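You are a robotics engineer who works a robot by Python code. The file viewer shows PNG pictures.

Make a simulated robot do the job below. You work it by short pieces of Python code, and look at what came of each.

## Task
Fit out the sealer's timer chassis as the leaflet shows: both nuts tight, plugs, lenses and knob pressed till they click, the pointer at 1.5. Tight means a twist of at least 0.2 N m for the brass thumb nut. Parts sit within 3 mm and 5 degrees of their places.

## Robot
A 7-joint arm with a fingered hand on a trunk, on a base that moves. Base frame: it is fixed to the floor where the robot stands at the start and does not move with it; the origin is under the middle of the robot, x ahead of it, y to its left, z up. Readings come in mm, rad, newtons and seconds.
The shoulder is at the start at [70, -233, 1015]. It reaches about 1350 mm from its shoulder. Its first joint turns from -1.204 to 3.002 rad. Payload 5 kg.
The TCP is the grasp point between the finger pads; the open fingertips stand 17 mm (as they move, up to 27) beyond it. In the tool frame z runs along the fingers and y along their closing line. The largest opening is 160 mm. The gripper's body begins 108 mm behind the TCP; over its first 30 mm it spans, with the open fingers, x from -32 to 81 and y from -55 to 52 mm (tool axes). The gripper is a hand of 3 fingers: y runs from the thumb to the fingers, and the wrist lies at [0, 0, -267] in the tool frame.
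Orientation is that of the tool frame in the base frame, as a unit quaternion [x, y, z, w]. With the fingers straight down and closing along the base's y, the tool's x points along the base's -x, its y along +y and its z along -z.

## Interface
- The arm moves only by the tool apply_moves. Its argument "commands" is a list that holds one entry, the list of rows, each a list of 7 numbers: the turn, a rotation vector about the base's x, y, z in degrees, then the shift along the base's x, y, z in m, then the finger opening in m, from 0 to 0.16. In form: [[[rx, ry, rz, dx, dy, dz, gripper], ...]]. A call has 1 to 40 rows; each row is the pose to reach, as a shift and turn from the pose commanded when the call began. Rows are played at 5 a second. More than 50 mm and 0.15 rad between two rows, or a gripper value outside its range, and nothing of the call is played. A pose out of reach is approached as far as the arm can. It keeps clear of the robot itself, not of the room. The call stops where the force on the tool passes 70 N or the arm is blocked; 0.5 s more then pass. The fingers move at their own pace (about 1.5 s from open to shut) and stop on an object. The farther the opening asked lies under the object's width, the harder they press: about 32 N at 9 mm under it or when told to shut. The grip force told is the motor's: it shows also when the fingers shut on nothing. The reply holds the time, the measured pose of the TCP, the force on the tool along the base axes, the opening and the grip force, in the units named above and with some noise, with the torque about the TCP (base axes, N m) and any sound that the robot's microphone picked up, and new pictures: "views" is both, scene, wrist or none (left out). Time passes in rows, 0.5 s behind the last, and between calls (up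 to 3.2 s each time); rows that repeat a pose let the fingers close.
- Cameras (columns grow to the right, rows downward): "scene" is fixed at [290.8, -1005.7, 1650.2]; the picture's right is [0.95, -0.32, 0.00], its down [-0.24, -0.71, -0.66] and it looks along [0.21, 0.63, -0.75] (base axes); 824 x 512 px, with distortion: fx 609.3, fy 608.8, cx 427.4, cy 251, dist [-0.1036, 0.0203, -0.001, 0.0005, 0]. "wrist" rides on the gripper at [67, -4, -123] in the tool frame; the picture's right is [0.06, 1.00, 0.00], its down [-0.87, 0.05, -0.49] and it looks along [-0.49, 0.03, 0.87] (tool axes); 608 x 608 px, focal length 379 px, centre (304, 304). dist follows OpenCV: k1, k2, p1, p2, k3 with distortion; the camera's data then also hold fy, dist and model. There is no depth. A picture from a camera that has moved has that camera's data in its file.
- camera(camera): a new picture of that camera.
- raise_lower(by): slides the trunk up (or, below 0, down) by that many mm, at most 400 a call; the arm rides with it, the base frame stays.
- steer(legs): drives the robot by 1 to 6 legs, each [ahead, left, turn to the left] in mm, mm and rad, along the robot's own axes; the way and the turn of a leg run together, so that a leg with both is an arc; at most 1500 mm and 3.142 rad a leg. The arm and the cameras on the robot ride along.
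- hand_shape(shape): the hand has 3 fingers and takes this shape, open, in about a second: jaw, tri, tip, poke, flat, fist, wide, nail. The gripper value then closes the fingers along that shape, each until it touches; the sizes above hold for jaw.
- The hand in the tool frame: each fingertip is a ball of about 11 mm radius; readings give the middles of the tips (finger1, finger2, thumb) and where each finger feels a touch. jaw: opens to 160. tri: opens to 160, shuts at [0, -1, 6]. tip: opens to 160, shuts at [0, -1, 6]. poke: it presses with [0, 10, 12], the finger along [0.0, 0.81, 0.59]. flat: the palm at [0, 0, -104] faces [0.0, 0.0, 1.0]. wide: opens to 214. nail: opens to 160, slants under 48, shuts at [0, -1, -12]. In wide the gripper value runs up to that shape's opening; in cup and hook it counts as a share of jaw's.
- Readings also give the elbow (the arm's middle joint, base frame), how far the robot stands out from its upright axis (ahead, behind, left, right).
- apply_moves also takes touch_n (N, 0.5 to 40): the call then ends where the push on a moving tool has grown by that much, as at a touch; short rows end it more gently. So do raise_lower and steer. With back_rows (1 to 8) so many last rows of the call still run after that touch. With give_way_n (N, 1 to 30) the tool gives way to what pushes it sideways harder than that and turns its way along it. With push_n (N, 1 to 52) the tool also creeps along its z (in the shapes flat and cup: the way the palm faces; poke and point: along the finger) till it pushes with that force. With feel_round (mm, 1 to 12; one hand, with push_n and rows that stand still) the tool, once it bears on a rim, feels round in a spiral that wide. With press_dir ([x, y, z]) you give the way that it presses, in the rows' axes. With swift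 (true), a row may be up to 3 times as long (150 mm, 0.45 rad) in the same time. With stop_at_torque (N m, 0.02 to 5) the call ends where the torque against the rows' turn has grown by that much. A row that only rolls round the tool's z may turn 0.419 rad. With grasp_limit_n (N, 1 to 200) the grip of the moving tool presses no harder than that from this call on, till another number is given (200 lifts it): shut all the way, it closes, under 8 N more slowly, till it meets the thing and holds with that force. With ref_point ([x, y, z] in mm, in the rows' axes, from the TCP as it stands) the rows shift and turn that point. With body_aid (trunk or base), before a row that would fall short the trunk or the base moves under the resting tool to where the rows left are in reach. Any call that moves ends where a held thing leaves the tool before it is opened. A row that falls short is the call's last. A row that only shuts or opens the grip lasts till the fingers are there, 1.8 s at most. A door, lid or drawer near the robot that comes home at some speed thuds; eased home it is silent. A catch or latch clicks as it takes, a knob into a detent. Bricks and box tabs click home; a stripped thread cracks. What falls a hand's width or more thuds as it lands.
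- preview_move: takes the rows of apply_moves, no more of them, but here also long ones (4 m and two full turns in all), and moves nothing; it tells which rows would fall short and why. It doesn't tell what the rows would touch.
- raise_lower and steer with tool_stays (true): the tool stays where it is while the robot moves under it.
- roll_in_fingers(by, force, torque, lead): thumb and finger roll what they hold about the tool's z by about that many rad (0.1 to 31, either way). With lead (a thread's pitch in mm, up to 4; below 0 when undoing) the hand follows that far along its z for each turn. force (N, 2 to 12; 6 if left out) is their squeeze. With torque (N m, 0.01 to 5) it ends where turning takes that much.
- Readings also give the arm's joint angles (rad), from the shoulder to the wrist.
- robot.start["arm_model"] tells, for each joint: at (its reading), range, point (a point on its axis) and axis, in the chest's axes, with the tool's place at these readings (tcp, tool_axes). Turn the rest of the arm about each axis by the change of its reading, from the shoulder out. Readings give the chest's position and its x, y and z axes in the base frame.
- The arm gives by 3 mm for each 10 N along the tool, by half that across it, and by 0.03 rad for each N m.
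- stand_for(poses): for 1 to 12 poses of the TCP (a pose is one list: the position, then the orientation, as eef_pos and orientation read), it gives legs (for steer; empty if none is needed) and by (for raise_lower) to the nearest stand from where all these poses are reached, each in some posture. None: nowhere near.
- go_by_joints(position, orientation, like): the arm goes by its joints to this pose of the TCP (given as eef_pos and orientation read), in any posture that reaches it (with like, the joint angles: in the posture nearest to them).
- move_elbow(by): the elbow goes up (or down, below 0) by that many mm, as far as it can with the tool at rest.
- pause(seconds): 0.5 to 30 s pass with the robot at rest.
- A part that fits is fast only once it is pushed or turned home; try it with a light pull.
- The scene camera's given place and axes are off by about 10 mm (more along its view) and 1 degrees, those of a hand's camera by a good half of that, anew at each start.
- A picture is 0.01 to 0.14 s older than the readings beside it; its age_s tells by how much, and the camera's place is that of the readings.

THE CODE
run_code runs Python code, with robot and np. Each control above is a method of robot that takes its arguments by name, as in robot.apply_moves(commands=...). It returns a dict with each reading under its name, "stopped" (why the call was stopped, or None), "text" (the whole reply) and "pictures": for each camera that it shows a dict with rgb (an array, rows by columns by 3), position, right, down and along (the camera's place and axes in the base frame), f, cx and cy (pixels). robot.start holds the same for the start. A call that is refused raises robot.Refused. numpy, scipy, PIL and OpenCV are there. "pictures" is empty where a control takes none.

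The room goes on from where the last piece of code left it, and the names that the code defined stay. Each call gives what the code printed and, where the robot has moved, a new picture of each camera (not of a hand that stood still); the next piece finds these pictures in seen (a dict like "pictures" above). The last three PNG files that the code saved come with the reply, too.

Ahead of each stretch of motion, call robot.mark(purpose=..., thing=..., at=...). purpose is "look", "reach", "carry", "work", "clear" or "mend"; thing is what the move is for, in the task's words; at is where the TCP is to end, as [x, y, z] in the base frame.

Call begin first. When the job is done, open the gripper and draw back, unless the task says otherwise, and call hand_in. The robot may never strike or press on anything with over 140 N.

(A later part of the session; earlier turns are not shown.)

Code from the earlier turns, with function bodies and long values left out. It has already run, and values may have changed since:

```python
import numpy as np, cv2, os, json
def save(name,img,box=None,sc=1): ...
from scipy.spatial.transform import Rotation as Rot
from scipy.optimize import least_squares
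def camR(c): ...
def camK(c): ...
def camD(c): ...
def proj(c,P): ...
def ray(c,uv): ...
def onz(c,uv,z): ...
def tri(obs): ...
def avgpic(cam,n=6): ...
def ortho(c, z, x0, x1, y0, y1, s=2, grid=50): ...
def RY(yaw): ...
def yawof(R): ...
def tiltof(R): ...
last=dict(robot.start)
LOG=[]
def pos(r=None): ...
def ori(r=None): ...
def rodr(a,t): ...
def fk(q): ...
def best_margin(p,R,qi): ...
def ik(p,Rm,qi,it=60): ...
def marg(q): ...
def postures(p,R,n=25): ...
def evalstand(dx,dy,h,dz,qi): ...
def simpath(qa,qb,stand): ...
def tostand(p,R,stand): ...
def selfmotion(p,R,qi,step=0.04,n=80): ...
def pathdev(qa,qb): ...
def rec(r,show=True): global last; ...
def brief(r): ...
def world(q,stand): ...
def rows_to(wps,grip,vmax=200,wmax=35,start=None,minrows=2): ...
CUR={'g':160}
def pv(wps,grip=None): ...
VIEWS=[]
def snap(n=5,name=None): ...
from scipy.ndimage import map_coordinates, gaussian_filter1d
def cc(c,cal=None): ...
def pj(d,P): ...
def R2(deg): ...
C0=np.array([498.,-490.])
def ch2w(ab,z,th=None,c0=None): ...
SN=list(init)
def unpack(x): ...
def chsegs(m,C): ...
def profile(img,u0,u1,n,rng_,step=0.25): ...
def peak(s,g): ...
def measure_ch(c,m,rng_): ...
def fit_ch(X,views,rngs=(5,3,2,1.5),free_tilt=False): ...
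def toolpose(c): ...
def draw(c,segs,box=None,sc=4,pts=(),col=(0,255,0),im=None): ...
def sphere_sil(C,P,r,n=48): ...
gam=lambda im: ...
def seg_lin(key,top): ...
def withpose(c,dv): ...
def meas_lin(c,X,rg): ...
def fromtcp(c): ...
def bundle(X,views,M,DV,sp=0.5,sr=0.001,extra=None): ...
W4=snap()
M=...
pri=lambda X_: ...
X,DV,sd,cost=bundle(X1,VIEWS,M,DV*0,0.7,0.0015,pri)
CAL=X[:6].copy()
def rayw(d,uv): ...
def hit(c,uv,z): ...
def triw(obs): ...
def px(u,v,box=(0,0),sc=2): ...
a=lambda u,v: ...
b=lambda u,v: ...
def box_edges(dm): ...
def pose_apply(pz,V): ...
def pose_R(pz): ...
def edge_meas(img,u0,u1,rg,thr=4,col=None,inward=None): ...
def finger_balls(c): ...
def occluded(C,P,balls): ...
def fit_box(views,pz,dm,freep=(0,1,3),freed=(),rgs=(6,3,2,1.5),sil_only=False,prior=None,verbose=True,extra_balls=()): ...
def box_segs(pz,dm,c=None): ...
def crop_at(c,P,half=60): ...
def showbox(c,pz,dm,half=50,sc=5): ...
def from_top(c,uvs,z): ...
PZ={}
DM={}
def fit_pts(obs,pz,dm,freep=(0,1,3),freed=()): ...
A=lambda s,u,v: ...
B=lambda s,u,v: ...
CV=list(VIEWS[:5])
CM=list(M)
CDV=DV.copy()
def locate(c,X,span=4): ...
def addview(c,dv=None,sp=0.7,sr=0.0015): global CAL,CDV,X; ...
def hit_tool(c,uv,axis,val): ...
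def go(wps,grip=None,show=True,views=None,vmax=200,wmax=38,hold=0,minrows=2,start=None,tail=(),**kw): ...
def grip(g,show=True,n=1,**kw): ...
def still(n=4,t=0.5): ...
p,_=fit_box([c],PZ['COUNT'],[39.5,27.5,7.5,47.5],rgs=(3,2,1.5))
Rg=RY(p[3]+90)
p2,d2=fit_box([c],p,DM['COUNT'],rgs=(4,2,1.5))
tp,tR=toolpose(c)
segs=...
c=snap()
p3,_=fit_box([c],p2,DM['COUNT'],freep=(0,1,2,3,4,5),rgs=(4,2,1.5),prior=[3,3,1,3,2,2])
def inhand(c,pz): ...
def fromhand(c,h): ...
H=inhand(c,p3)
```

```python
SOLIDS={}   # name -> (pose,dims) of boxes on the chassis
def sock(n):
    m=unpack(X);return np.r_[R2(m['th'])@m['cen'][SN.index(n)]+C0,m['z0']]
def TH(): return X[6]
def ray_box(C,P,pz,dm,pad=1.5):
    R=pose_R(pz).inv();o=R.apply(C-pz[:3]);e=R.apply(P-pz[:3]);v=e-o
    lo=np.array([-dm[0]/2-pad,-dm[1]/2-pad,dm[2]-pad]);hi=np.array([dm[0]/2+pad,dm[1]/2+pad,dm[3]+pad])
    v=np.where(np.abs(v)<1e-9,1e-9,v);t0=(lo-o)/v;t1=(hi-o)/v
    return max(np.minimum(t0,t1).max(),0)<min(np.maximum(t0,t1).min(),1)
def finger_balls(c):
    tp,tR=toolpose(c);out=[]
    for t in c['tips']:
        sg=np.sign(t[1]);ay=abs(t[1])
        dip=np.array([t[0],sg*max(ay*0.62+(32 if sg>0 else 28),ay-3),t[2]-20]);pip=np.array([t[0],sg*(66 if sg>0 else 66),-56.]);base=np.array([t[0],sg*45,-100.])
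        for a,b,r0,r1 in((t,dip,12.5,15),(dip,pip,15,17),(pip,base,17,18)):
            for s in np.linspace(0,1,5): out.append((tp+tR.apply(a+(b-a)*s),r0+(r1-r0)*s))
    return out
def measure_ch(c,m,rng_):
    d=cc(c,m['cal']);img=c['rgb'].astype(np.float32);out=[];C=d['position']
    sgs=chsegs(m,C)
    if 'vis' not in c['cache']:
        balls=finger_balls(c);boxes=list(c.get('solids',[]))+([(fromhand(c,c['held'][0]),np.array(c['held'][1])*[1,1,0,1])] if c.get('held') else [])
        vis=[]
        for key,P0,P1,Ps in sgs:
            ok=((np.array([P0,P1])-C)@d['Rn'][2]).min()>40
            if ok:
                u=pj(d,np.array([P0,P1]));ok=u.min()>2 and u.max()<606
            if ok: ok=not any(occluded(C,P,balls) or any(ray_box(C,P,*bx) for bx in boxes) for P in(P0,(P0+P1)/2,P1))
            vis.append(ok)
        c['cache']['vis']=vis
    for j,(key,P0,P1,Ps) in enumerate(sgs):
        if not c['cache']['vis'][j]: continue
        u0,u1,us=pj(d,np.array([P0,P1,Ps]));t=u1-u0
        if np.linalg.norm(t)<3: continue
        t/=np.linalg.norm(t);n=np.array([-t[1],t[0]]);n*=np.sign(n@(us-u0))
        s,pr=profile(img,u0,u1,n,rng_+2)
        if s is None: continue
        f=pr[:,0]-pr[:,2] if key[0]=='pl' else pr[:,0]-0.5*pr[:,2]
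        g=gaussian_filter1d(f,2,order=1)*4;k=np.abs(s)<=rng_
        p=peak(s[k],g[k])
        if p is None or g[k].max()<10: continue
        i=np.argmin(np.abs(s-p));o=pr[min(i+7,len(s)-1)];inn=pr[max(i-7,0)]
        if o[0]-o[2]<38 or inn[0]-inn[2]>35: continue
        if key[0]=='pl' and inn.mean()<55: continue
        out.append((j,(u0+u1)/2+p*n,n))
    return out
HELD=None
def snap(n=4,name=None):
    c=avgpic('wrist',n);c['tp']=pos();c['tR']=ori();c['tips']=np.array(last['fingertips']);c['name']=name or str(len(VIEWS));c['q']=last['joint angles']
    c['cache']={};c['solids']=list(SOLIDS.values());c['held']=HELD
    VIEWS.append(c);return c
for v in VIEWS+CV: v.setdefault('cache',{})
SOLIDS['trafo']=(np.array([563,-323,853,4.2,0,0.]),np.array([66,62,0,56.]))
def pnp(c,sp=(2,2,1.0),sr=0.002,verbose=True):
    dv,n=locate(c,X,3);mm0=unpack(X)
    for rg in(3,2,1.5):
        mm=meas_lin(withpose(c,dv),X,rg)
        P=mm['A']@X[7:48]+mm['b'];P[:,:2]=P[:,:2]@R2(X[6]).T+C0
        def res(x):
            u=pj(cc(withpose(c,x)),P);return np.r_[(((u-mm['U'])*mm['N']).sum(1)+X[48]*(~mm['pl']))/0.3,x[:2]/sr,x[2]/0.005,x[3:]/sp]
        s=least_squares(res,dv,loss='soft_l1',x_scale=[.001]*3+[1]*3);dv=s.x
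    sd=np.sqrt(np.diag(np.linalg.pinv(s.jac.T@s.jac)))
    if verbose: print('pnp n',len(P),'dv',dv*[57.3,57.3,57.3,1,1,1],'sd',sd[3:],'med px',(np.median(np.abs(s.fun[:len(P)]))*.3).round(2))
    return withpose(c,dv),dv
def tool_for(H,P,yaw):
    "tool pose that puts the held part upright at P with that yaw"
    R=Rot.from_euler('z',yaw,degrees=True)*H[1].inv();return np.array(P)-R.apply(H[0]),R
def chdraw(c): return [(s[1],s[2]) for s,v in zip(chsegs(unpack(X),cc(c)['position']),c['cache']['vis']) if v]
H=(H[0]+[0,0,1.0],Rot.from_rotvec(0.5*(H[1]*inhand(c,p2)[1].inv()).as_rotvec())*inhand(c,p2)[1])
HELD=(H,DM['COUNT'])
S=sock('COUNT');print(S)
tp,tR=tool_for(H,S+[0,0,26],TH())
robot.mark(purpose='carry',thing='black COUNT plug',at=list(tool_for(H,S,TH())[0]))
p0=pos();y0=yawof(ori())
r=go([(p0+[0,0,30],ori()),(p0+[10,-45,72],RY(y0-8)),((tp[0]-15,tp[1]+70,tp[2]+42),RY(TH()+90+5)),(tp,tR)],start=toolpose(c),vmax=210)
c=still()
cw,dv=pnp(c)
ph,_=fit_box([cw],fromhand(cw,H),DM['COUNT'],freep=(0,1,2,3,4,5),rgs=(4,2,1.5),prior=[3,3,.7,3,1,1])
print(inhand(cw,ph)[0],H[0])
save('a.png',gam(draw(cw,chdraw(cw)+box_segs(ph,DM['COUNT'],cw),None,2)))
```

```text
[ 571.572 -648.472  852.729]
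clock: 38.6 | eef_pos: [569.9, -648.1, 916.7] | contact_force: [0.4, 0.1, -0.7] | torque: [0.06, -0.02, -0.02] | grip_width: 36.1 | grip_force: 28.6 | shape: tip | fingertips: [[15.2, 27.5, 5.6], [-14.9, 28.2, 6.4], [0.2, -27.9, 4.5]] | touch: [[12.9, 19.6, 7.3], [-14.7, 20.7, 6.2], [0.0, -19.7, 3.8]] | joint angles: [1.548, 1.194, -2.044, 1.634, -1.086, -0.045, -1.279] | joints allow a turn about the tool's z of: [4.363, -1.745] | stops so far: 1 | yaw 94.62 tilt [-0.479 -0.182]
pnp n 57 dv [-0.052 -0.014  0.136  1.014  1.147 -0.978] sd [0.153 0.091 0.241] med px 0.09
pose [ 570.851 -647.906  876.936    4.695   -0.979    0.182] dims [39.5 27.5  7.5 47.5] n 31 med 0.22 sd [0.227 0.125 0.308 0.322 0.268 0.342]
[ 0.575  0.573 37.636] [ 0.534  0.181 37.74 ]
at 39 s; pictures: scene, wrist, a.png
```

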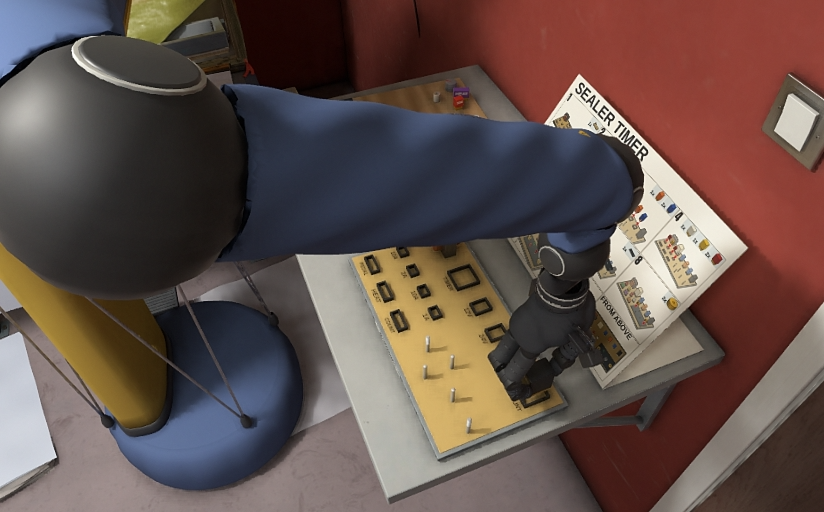

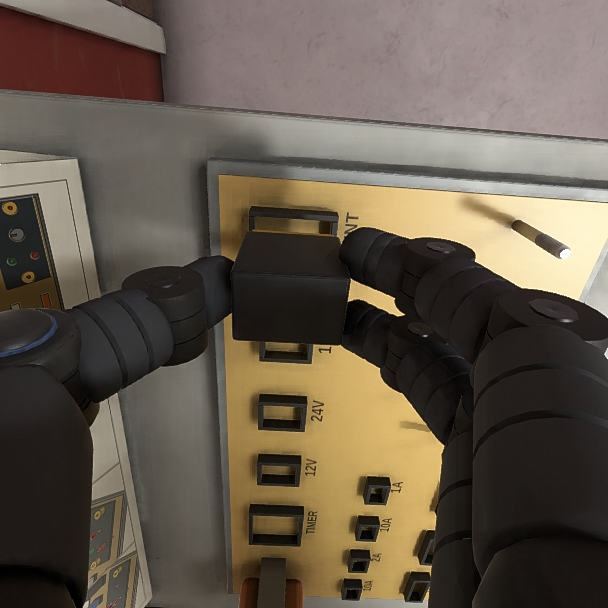

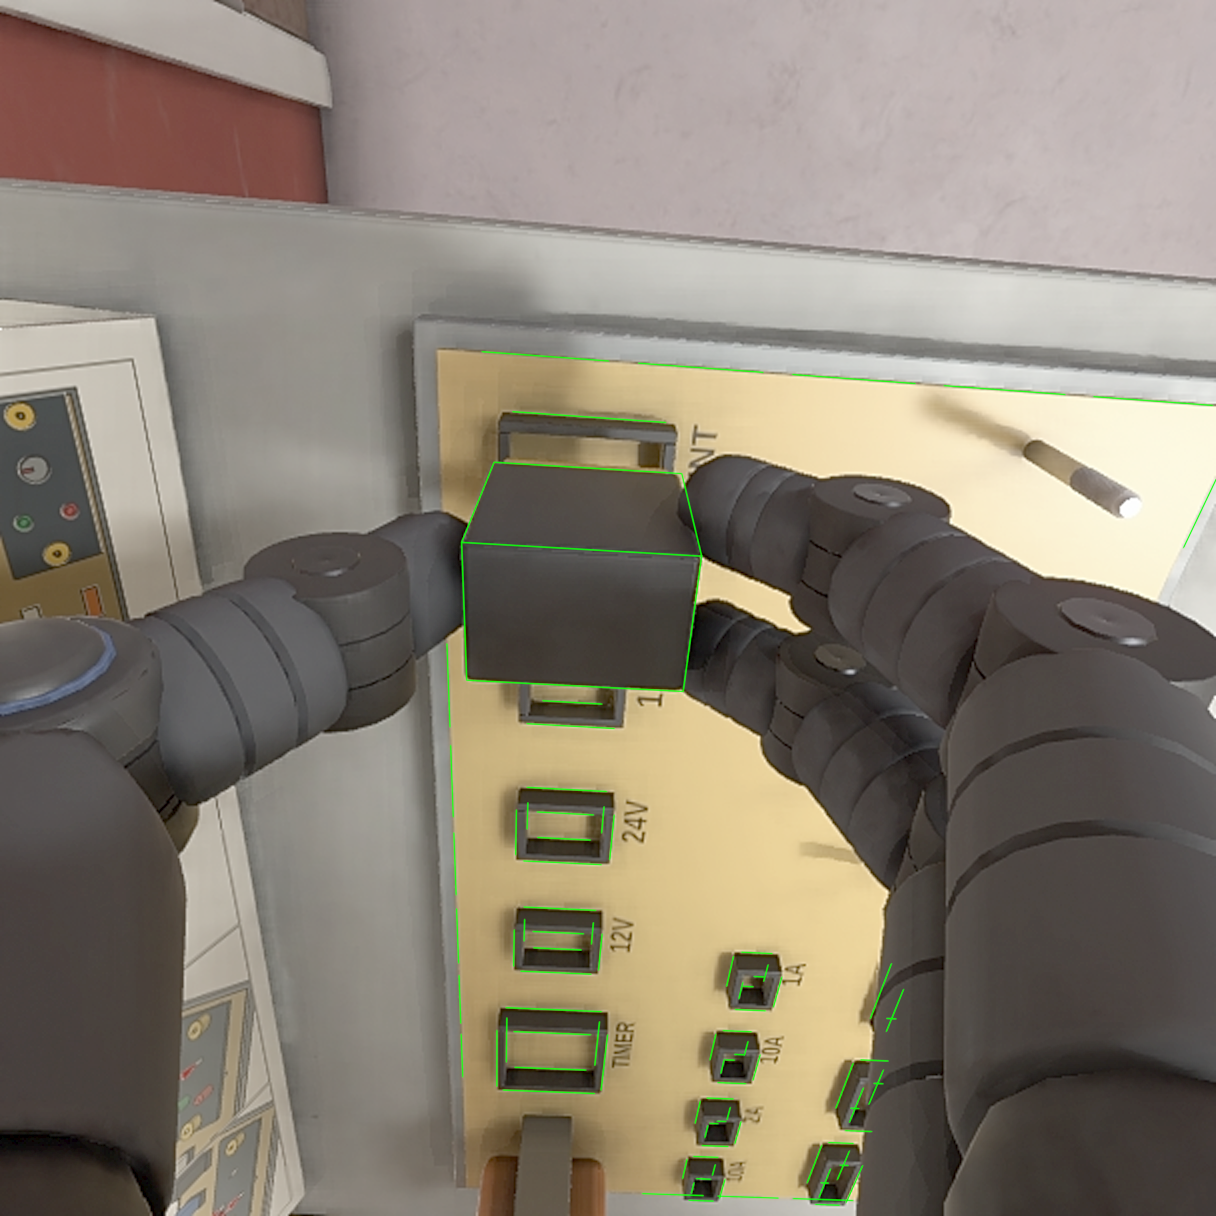

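```python
addview(c,dv)
cw,dv=pnp(c)
ph,_=fit_box([cw],fromhand(cw,H),DM['COUNT'],freep=(0,1,2,3,4,5),rgs=(3,2,1.5),prior=[3,3,.7,3,1,1])
H2=inhand(cw,ph);S=sock('COUNT');print(S,ph,TH())
t1,R1=tool_for(H2,S+[0,0,12],TH());t2,_=tool_for(H2,S+[0,0,-3],TH())
r=go([(t1,R1),(t2,R1)],start=toolpose(cw),vmax=22,touch_n=4)
c=snap();cw,dv=pnp(c)
ph,_=fit_box([cw],fromhand(cw,H2),DM['COUNT'],freep=(0,1,2,3,4,5),rgs=(3,2,1.5),prior=[3,3,.7,3,1,1]);print('off',ph[:3]-S,inhand(cw,ph)[0])
save('a.png',showbox(cw,ph,DM['COUNT'],100,5))
```

```text
n 58 cost 96.9 [  0.007  -0.006   0.001   6.614   1.579  -0.212   4.114 852.719   7.674] [0.001 0.001 0.002 0.529 0.666 0.891 0.108 1.141 0.094]
[[ 0.063  0.032  0.018 -0.14   0.125  0.525]
 [-0.032 -0.016  0.047  0.073 -0.032  0.622]
 [-0.062  0.03   0.097 -0.218 -0.259 -0.097]
 [ 0.018  0.051 -0.26  -0.362  0.196  0.06 ]
 [ 0.01  -0.026 -0.01   0.538  0.116 -0.26 ]
 [ 0.009  0.047  0.015 -0.134 -0.692 -0.107]
 [ 0.001 -0.01   0.083  0.236  0.542 -0.742]]
pnp n 58 dv [ 0.002 -0.007  0.09   0.26   0.553 -0.758] sd [0.151 0.086 0.23 ] med px 0.08
pose [ 570.496 -648.405  877.097    4.59    -0.984    0.219] dims [39.5 27.5  7.5 47.5] n 31 med 0.22 sd [0.228 0.125 0.308 0.321 0.27  0.341]
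[ 571.296 -648.884  852.719] [ 570.496 -648.405  877.097    4.59    -0.984    0.219] 4.114054576583904
clock: 40.9 | eef_pos: [573.7, -650.6, 900.5] | contact_force: [0.6, -0.4, 1.3] | torque: [-0.01, 0.01, 0.0] | grip_width: 35.7 | grip_force: 28.0 | shape: tip | fingertips: [[15.2, 27.5, 5.6], [-15.2, 26.9, 6.6], [0.2, -27.9, 4.5]] | touch: [[13.5, 20.2, 6.6], [-15.4, 20.0, 6.1], [0.2, -19.8, 4.0]] | joint angles: [1.518, 1.185, -2.039, 1.604, -1.056, -0.031, -1.292] | joints allow a turn about the tool's z of: [4.363, -1.745] | stops so far: 1 | stopped in row 7: the force on the tool changed by as much as was asked; the commanded pose now lies on the row's line, as far along as the tool got | yaw 94.30 tilt [-0.348  0.636]
pnp n 51 dv [-0.101 -0.037  0.126 -0.086 -0.525 -1.096] sd [0.115 0.094 0.235] med px 0.06
pose [ 572.572 -652.683  862.978    4.332   -1.843    1.639] dims [39.5 27.5  7.5 47.5] n 33 med 0.16 sd [0.18  0.114 0.274 0.278 0.225 0.275]
off [ 1.276 -3.8   10.259] [ 1.886  1.173 37.414]
at 41 s; pictures: scene, wrist, a.png
```

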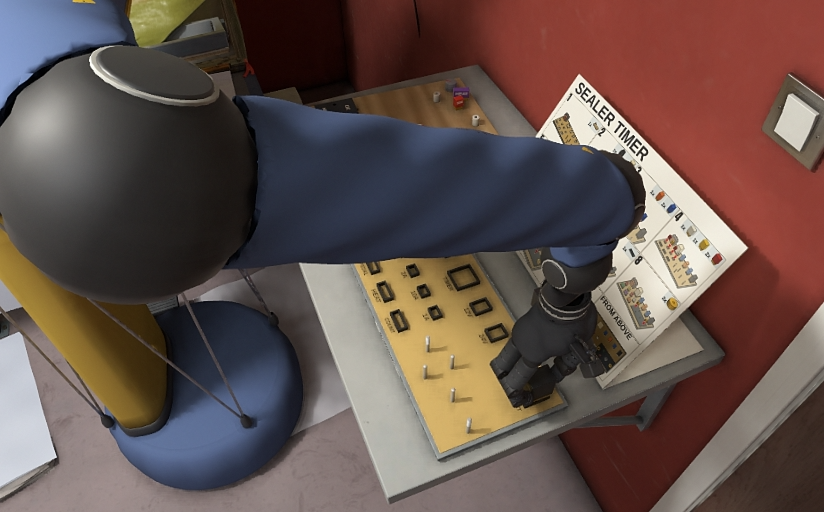

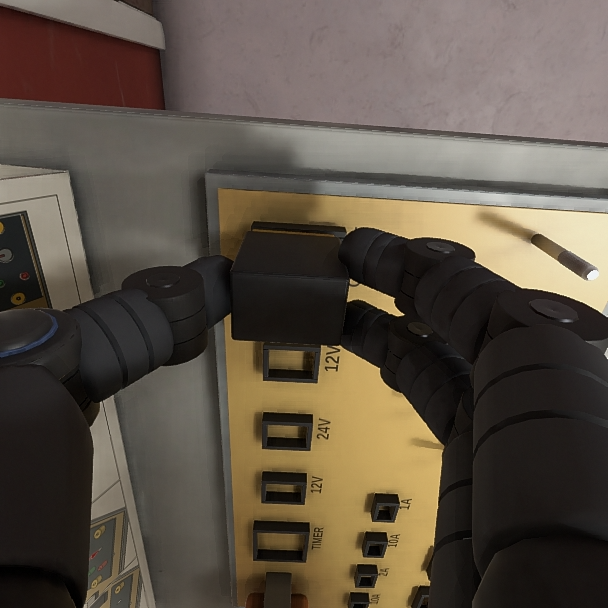

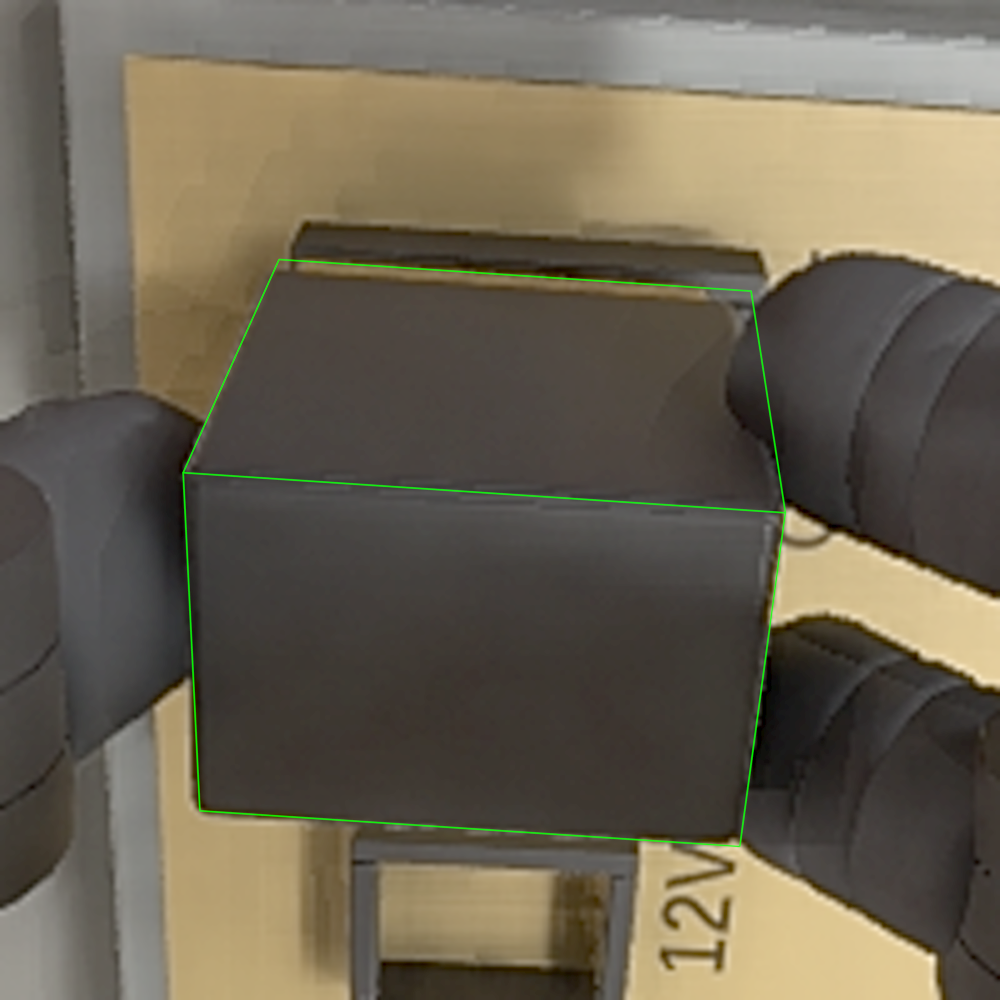

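```python
for l in LOG[-4:]: print(l['clock'],l['eef_pos'],tiltof(ori(l)),l['joint angles'],l['chest position'],l['contact_force'])
cA=VIEWS[-2];cwA,_=pnp(cA)
print('cam',toolpose(cA)[0],toolpose(c)[0]);print('vis',toolpose(cwA)[0],toolpose(cw)[0],'target',t1,t2)
print(tiltof(toolpose(cwA)[1]),tiltof(toolpose(cw)[1]),tiltof(R1))
print('by old hold',fromhand(cw,H2)[:3]-S,fromhand(cw,H2)[3:])
print(last['text'])
bx=(215,205,375,365)
save('a.png',np.hstack([gam(cv2.resize(v['rgb'][bx[1]:bx[3],bx[0]:bx[2]],None,fx=5,fy=5,interpolation=cv2.INTER_CUBIC)) for v in(cA,c)]))
```

```text
35.1 [465.9, -185.2, 888.9] [-0.241 -0.086] [1.436, 0.653, -2.061, 2.121, -1.124, -0.382, -1.55] [-44.7, 4.0, 1510.8] [-1.3, 0.5, 0.2]
38.6 [569.9, -648.1, 916.7] [-0.479 -0.182] [1.548, 1.194, -2.044, 1.634, -1.086, -0.045, -1.279] [-45.9, 0.0, 1508.0] [0.4, 0.1, -0.7]
39.1 [569.8, -647.6, 915.0] [-0.395 -0.26 ] [1.546, 1.192, -2.044, 1.634, -1.084, -0.047, -1.279] [-45.5, 0.1, 1507.9] [-0.3, -0.1, 0.3]
40.9 [573.7, -650.6, 900.5] [-0.348  0.636] [1.518, 1.185, -2.039, 1.604, -1.056, -0.031, -1.292] [-45.6, 0.0, 1507.9] [0.6, -0.4, 1.3]
pnp n 58 dv [ 0.002 -0.007  0.09   0.26   0.553 -0.758] sd [0.151 0.086 0.23 ] med px 0.08
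cam [ 570.643 -648.129  915.538] [ 573.893 -650.462  901.496]
vis [ 570.903 -647.574  914.78 ] [ 573.806 -650.984  900.399] target [ 571.613 -648.712  902.412] [ 571.613 -648.712  887.412]
[-0.439 -0.41 ] [-0.319  0.416] [-0.295  0.591]
by old hold [ 2.178 -2.387  9.988] [ 4.151 -0.172  0.036]
clock: 40.9
eef_pos: [573.7, -650.6, 900.5]
orientation: [0.733, -0.68, -0.006, -0.002]
contact_force: [0.6, -0.4, 1.3]
torque: [-0.01, 0.01, 0.0]
grip_width: 35.7
grip_force: 28.0
shape: tip
fingertips: [[15.2, 27.5, 5.6], [-15.2, 26.9, 6.6], [0.2, -27.9, 4.5]]
touch: [[13.5, 20.2, 6.6], [-15.4, 20.0, 6.1], [0.2, -19.8, 4.0]]
joint angles: [1.518, 1.185, -2.039, 1.604, -1.056, -0.031, -1.292]
elbow: [217.8, -749.0, 1479.9]
joints allow a turn about the tool's z of: [4.363, -1.745]
trunk travel left (down, up): [-899.0, 41.0]
robot x, y, heading: [-49.8, 8.1, -0.058]
stands out: [745.0, 280.0, 280.0, 837.0]
chest position: [-45.6, 0.0, 1507.9]
chest axes: [[0.9983, -0.0583, -0.0037], [0.0583, 0.9983, 0.0061], [0.0033, -0.0063, 1.0]]
stops so far: 1
stopped in row 7: the force on the tool changed by as much as was asked; the commanded pose now lies on the row's line, as far along as the tool got
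at 41 s; pictures: a.png
```

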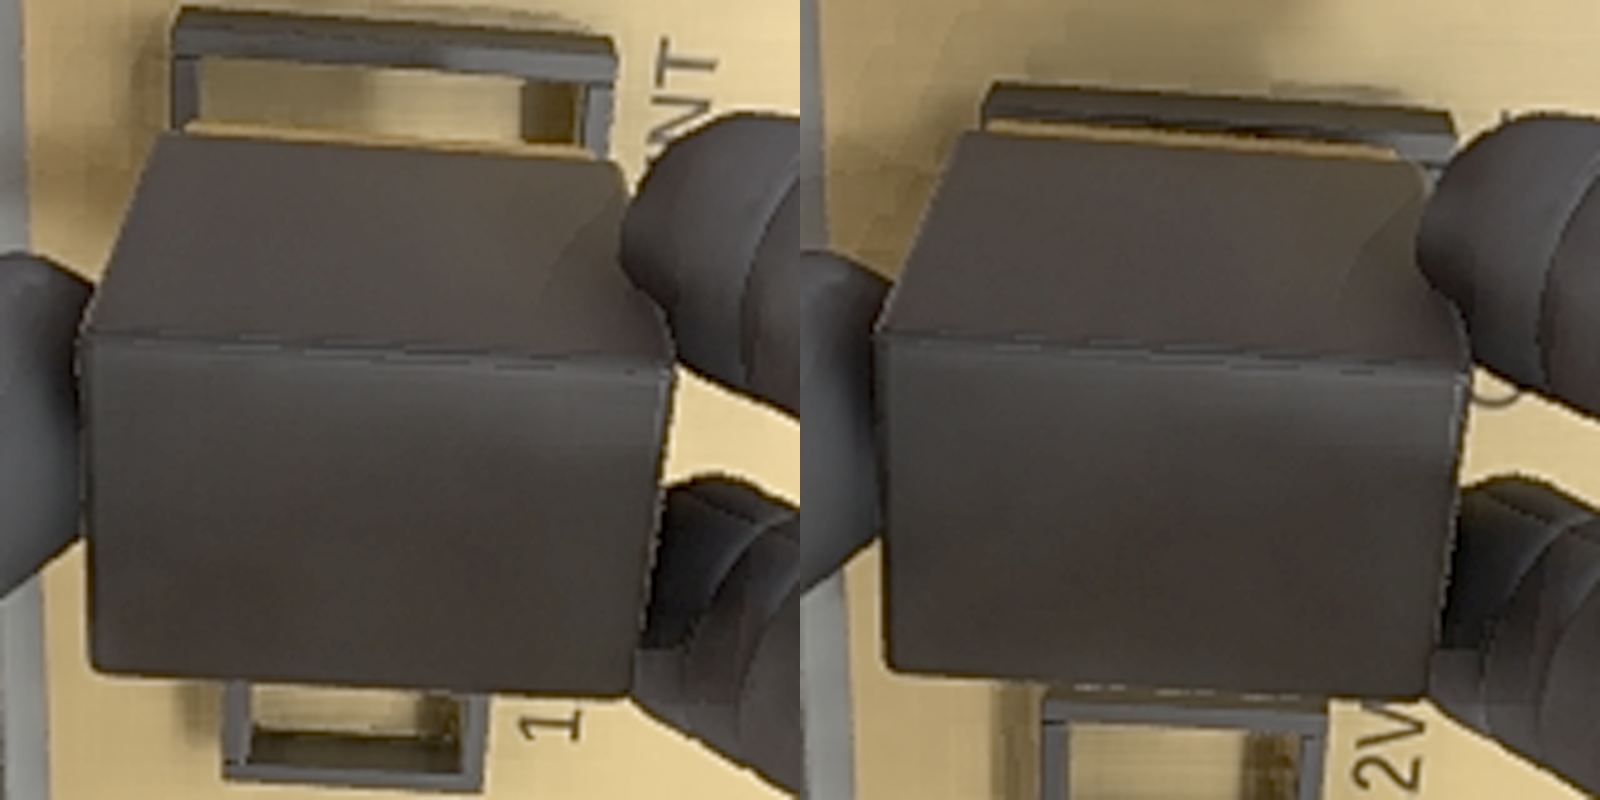

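```python
def where(H,S,show=True,n=3):
    c=snap(n);cw,dv=pnp(c,verbose=show);ph=fromhand(cw,H)
    if show: print('   off',ph[:3]-S,'yaw',round(ph[3]-TH(),2),'tilt',ph[4:],'| cam',toolpose(c)[0],'rd',pos())
    return cw,ph
def shift(d,g=None,n=2,show=True,rot=(0,0,0),**kw):
    g=CUR['g'] if g is None else g;d=np.array(d,float)
    rows=[[*(np.array(rot)*(i+1)/n),*(d*(i+1)/n/1000),g/1000] for i in range(n)]
    r=robot.apply_moves(commands=[[[float(a) for a in rw] for rw in rows]],**kw);CUR['g']=g;return rec(r,show)
off=fromhand(cw,H2)[:3]-S
r=shift([-off[0],-off[1],0.8],n=2)
cw,ph=where(H2,S)
```

```text
clock: 41.6 | eef_pos: [570.2, -647.9, 902.1] | contact_force: [0.3, -0.3, -1.0] | torque: [0.02, -0.03, -0.02] | grip_width: 35.7 | grip_force: 28.1 | shape: tip | fingertips: [[15.2, 27.5, 5.6], [-15.2, 26.9, 6.6], [0.2, -27.9, 4.5]] | touch: [[13.5, 19.7, 5.7], [-15.6, 20.3, 5.7], [0.1, -19.9, 3.9]] | joint angles: [1.518, 1.189, -2.037, 1.616, -1.058, -0.038, -1.285] | joints allow a turn about the tool's z of: [4.363, -1.745] | stops so far: 1 | yaw 94.30 tilt [-0.264  0.558]
pnp n 49 dv [-0.091 -0.02   0.046 -0.131 -0.736 -1.161] sd [0.15  0.089 0.244] med px 0.06
   off [-0.891  0.663 10.497] yaw 0.01 tilt [-0.177 -0.001] | cam [ 570.845 -647.198  902.071] rd [ 570.2 -647.9  902.1]
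at 42 s; pictures: scene, wrist
```

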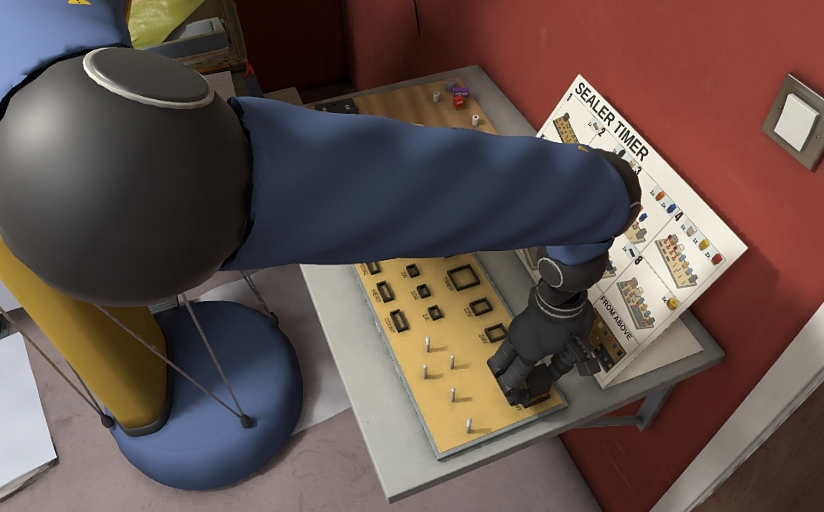

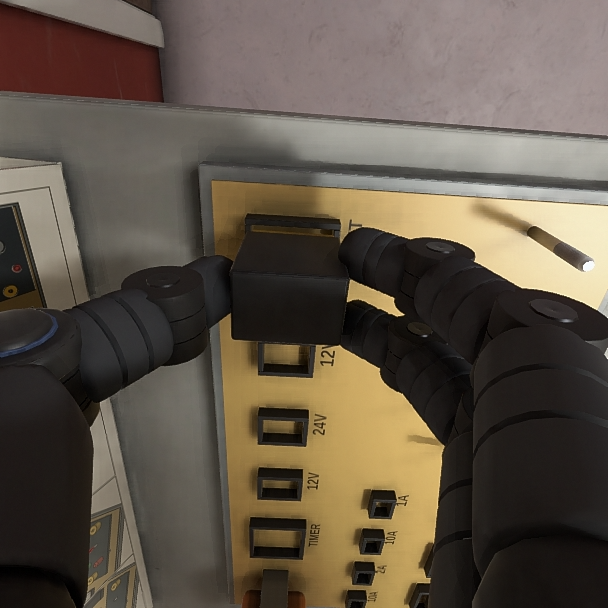

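```python
r=shift([0,0,-13],n=6,touch_n=4)
cw,ph=where(H2,S)
```

```text
clock: 42.7 | eef_pos: [572.7, -647.3, 900.9] | contact_force: [0.4, -2.4, -0.3] | torque: [-0.06, -0.03, 0.04] | grip_width: 35.7 | grip_force: 29.1 | shape: tip | fingertips: [[15.2, 27.5, 5.6], [-15.2, 26.9, 6.6], [-0.2, -28.7, 3.9]] | touch: [[13.6, 19.5, 6.5], [-15.8, 19.9, 6.3], [0.1, -20.0, 4.7]] | joint angles: [1.515, 1.189, -2.035, 1.613, -1.056, -0.038, -1.286] | joints allow a turn about the tool's z of: [4.363, -1.745] | stops so far: 1 | stopped in row 3: the force on the tool changed by as much as was asked; the commanded pose now lies on the row's line, as far along as the tool got | yaw 94.30 tilt [-0.18  0.48]
pnp n 51 dv [-0.086 -0.017  0.015  0.599 -0.384 -1.382] sd [0.118 0.086 0.229] med px 0.07
   off [-0.569  0.029  9.541] yaw -0.01 tilt [-0.203  0.   ] | cam [ 570.435 -648.166  901.335] rd [ 572.7 -647.3  900.9]
at 43 s; pictures: scene, wrist
```

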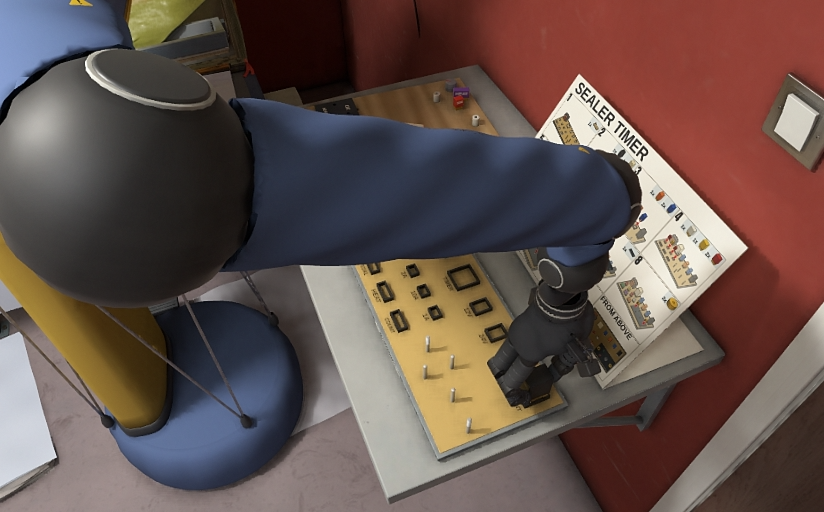

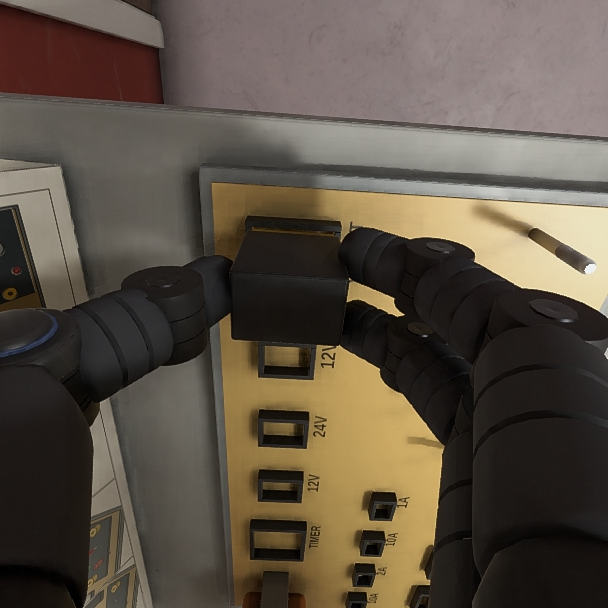

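```python
c=avgpic('wrist',12)
save('a.png',gam(gam(c['rgb'])),(232,205,358,262),12)
m=unpack(X);hs=m['size'][2]
segs=box_segs(np.r_[S,TH(),0,0],[2*hs[0],2*hs[1],0,m['h']],cw)+box_segs(np.r_[S,TH(),0,0],[2*hs[0]-2*m['t'],2*hs[1]-2*m['t'],m['h']-.01,m['h']],cw)
im=gam(draw(cw,segs,(232,205,358,262),12));im=draw(cw,box_segs(ph,[36,24,-2,7.5],cw),(232,205,358,262),12,col=(255,0,0),im=im)
save('b.png',im);print(m['size'],m['t'],m['h'])
```

```text
[[21.463 21.446]
 [15.441 12.412]
 [21.425 15.392]
 [ 8.393 11.398]
 [ 8.4   19.41 ]] 3.0088070727468788 7.6737807598204935
at 43 s; pictures: a.png, b.png
```

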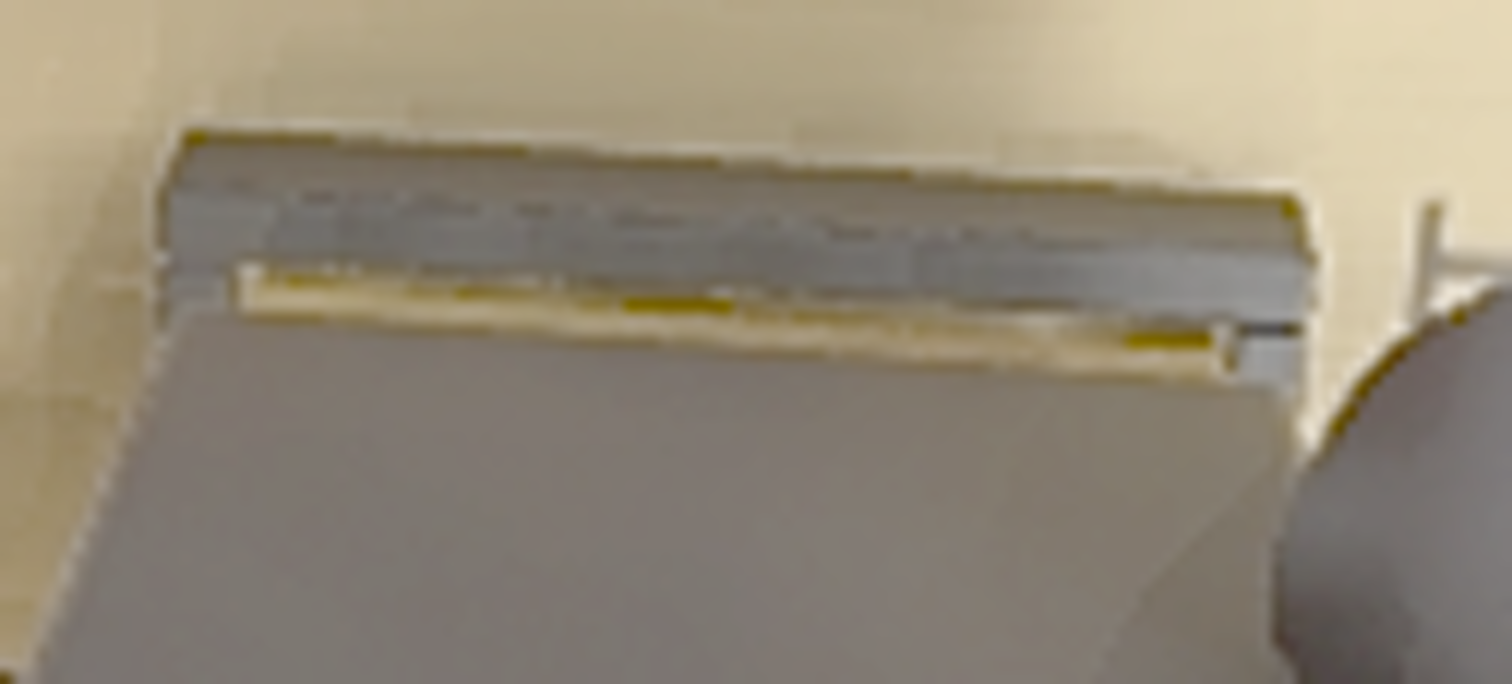

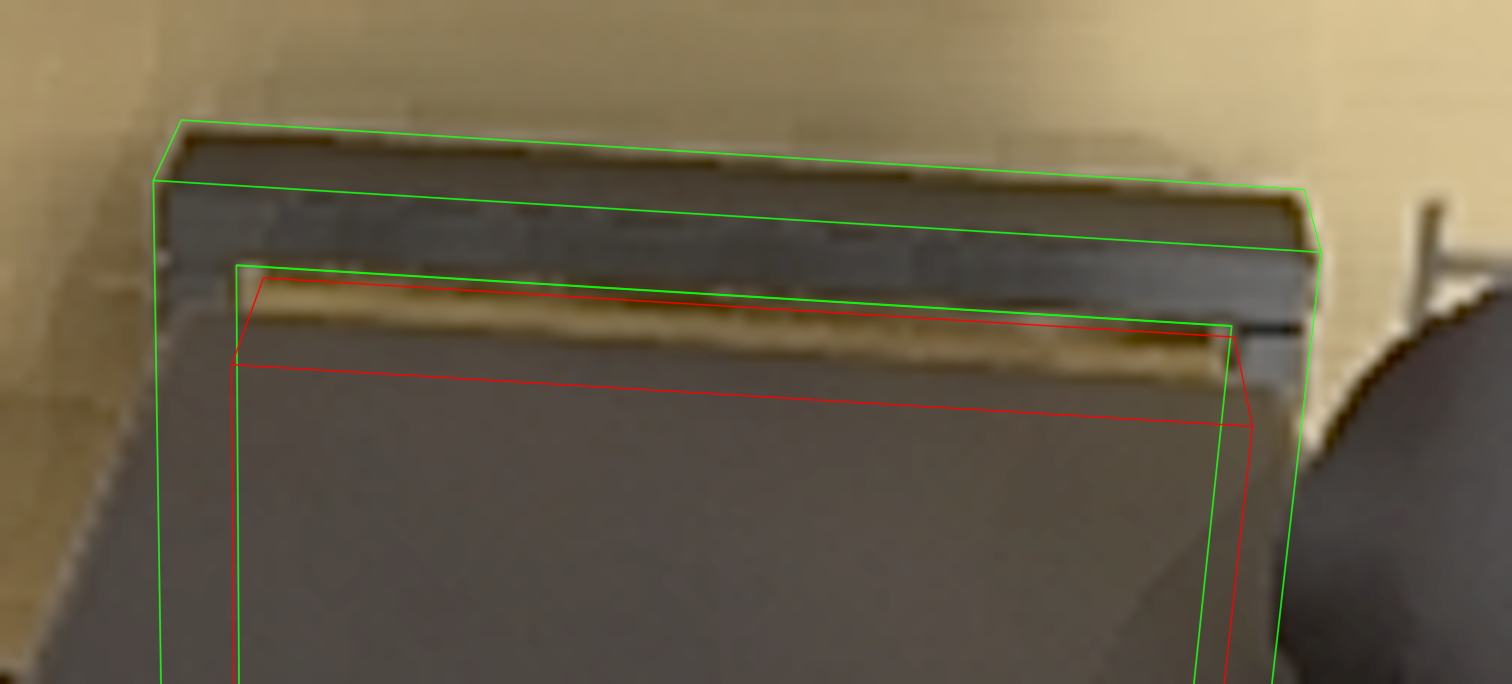

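```python
robot.mark(purpose='work',thing='press the COUNT plug till it clicks',at=list(tool_for(H2,S-[0,0,0],TH())[0]))
r=robot.apply_moves(commands=[[[0,0,0,0,0,0,CUR['g']/1000]]*10],push_n=20,feel_round=2);rec(r)
cw,ph=where(H2,S)
ph2,_=fit_box([cw],ph,DM['COUNT'],freep=(0,1,2,3,4,5),rgs=(3,2,1.5),prior=[3,3,2,3,2,2],sil_only=False);print(ph2[:3]-S)
save('a.png',gam(VIEWS[-1]['rgb']),(200,190,400,370),6)
```

```text
clock: 46.6 | eef_pos: [572.0, -649.1, 893.2] | contact_force: [-2.0, -2.1, 2.9] | mean force: [0.15, -1.84, 6.74] | torque: [-0.08, -0.04, 0.03] | grip_width: 36.2 | grip_force: 28.8 | shape: tip | fingertips: [[15.4, 27.8, 4.9], [-15.2, 26.9, 6.6], [-0.2, -28.3, 4.6]] | touch: [[12.8, 20.5, 5.4], [-15.0, 19.8, 5.8], [0.6, -20.3, 3.4]] | joint angles: [1.496, 1.183, -2.028, 1.593, -1.047, -0.024, -1.3] | joints allow a turn about the tool's z of: [4.363, -1.745] | the tool went since the first touch: [0.3, -0.6, -6.0] | heard: snap | stops so far: 1 | stopped in row 10: it sank and bears again, or is held from two sides; the commanded pose is now the measured one | yaw 94.46 tilt [-0.374  1.283]
pnp n 49 dv [-0.046 -0.006  0.083  0.393 -0.01  -0.697] sd [0.117 0.092 0.214] med px 0.06
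   off [-0.543  0.217  1.64 ] yaw 0.16 tilt [0.503 0.193] | cam [ 570.829 -648.803  892.748] rd [ 572.  -649.1  893.2]
pose [ 570.177 -649.341  854.68     4.45    -0.802    1.237] dims [39.5 27.5  7.5 47.5] n 33 med 0.16 sd [0.247 0.138 0.287 0.306 0.252 0.346]
[-1.119 -0.457  1.961]
at 47 s; pictures: scene, wrist, a.png
```

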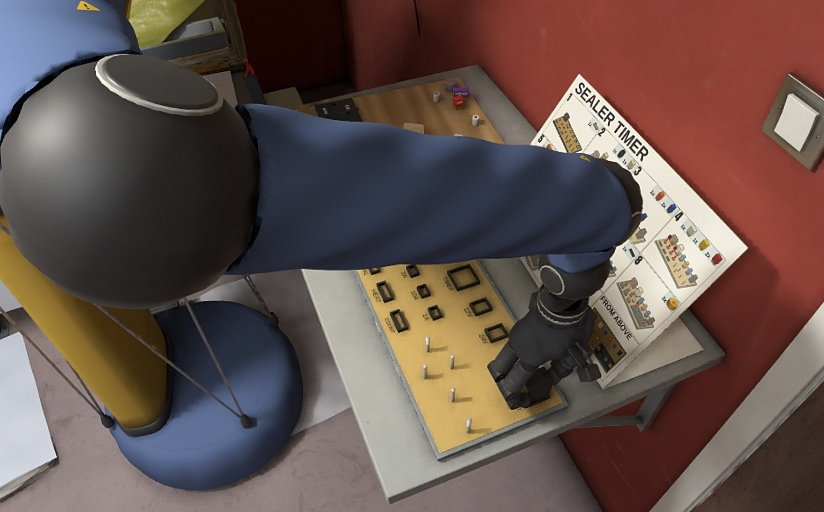

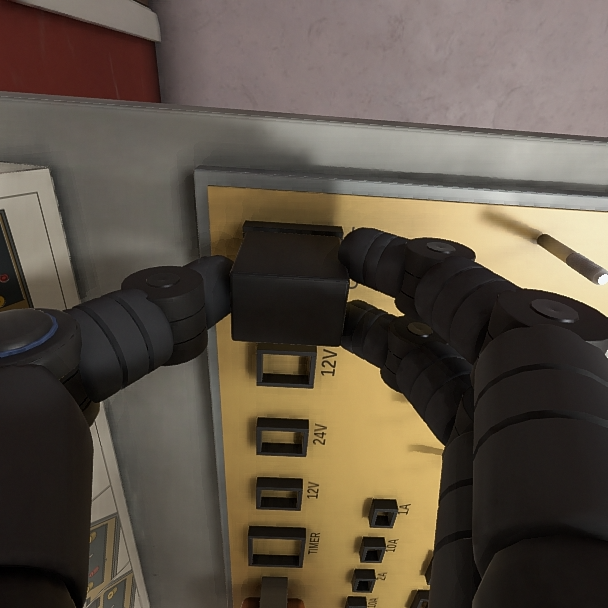

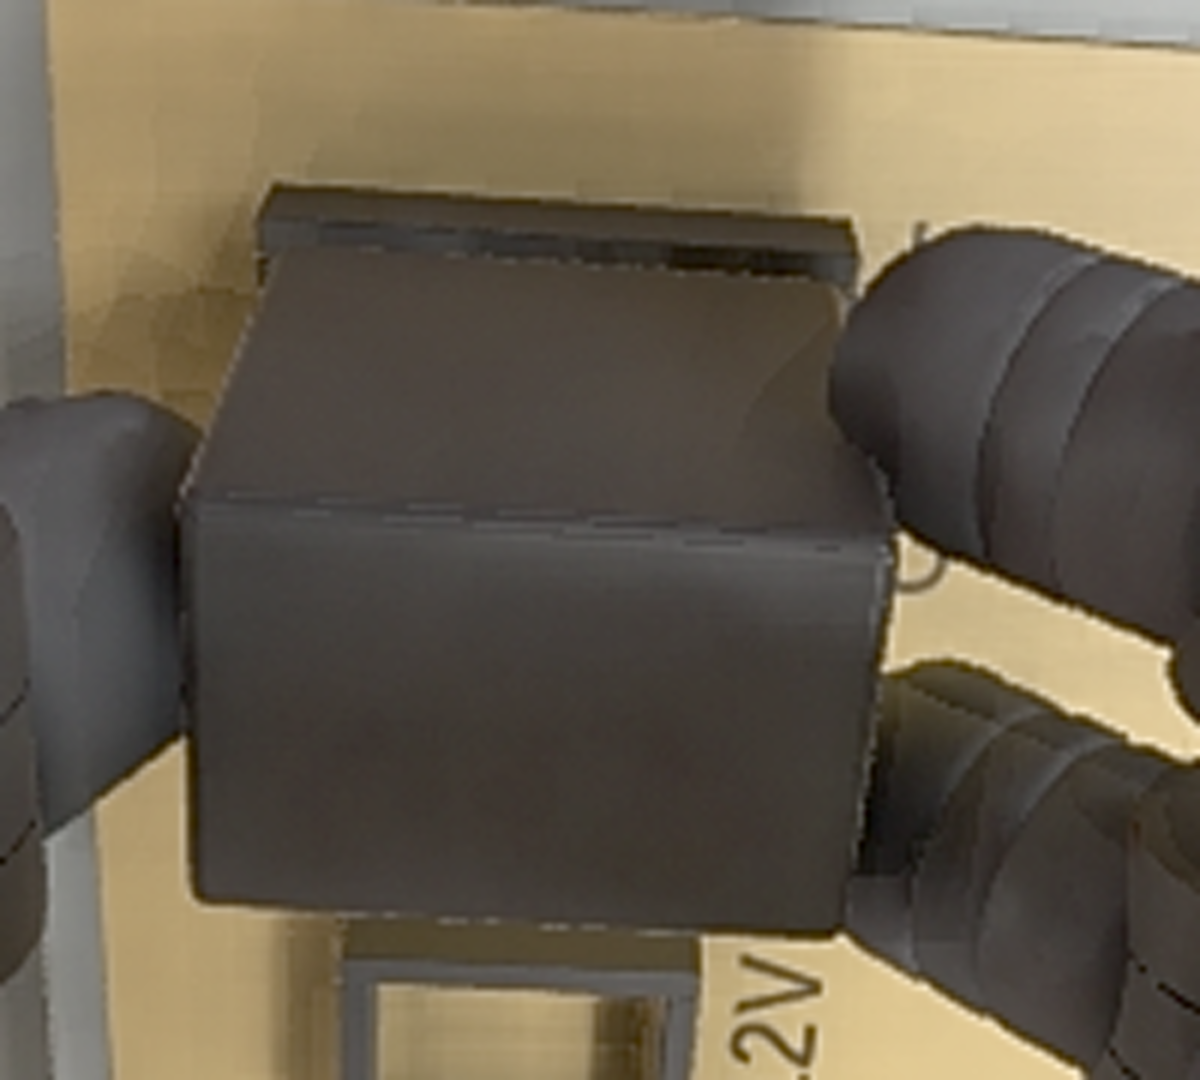

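```python
def pull(d=2.5):
    g=CUR['g']/1000;z0=pos()[2]
    r=robot.apply_moves(commands=[[[0,0,0,0,0,d/2000,g],[0,0,0,0,0,d/1000,g],[0,0,0,0,0,d/1000,g],[0,0,0,0,0,d/1000,g]]]);rec(r,False)
    print('pull: force',r.get('mean force'),r['contact_force'],'dz',round(pos()[2]-z0,1),r.get('heard'),r['stopped']);return r
robot.mark(purpose='work',thing='light pull on the COUNT plug',at=list(pos()+[0,0,2]))
r=pull()
cw,ph=where(H2,S)
```

```text
pull: force [-0.45, 1.23, -2.95] [-1.2, 0.9, -2.9] dz 0.3 None None
pnp n 49 dv [-0.069 -0.034  0.071  0.389  0.104 -0.662] sd [0.121 0.093 0.219] med px 0.07
   off [-0.605  0.118  1.967] yaw 0.12 tilt [0.475 0.134] | cam [ 570.729 -649.     893.041] rd [ 571.9 -649.3  893.5]
at 48 s; pictures: scene, wrist
```

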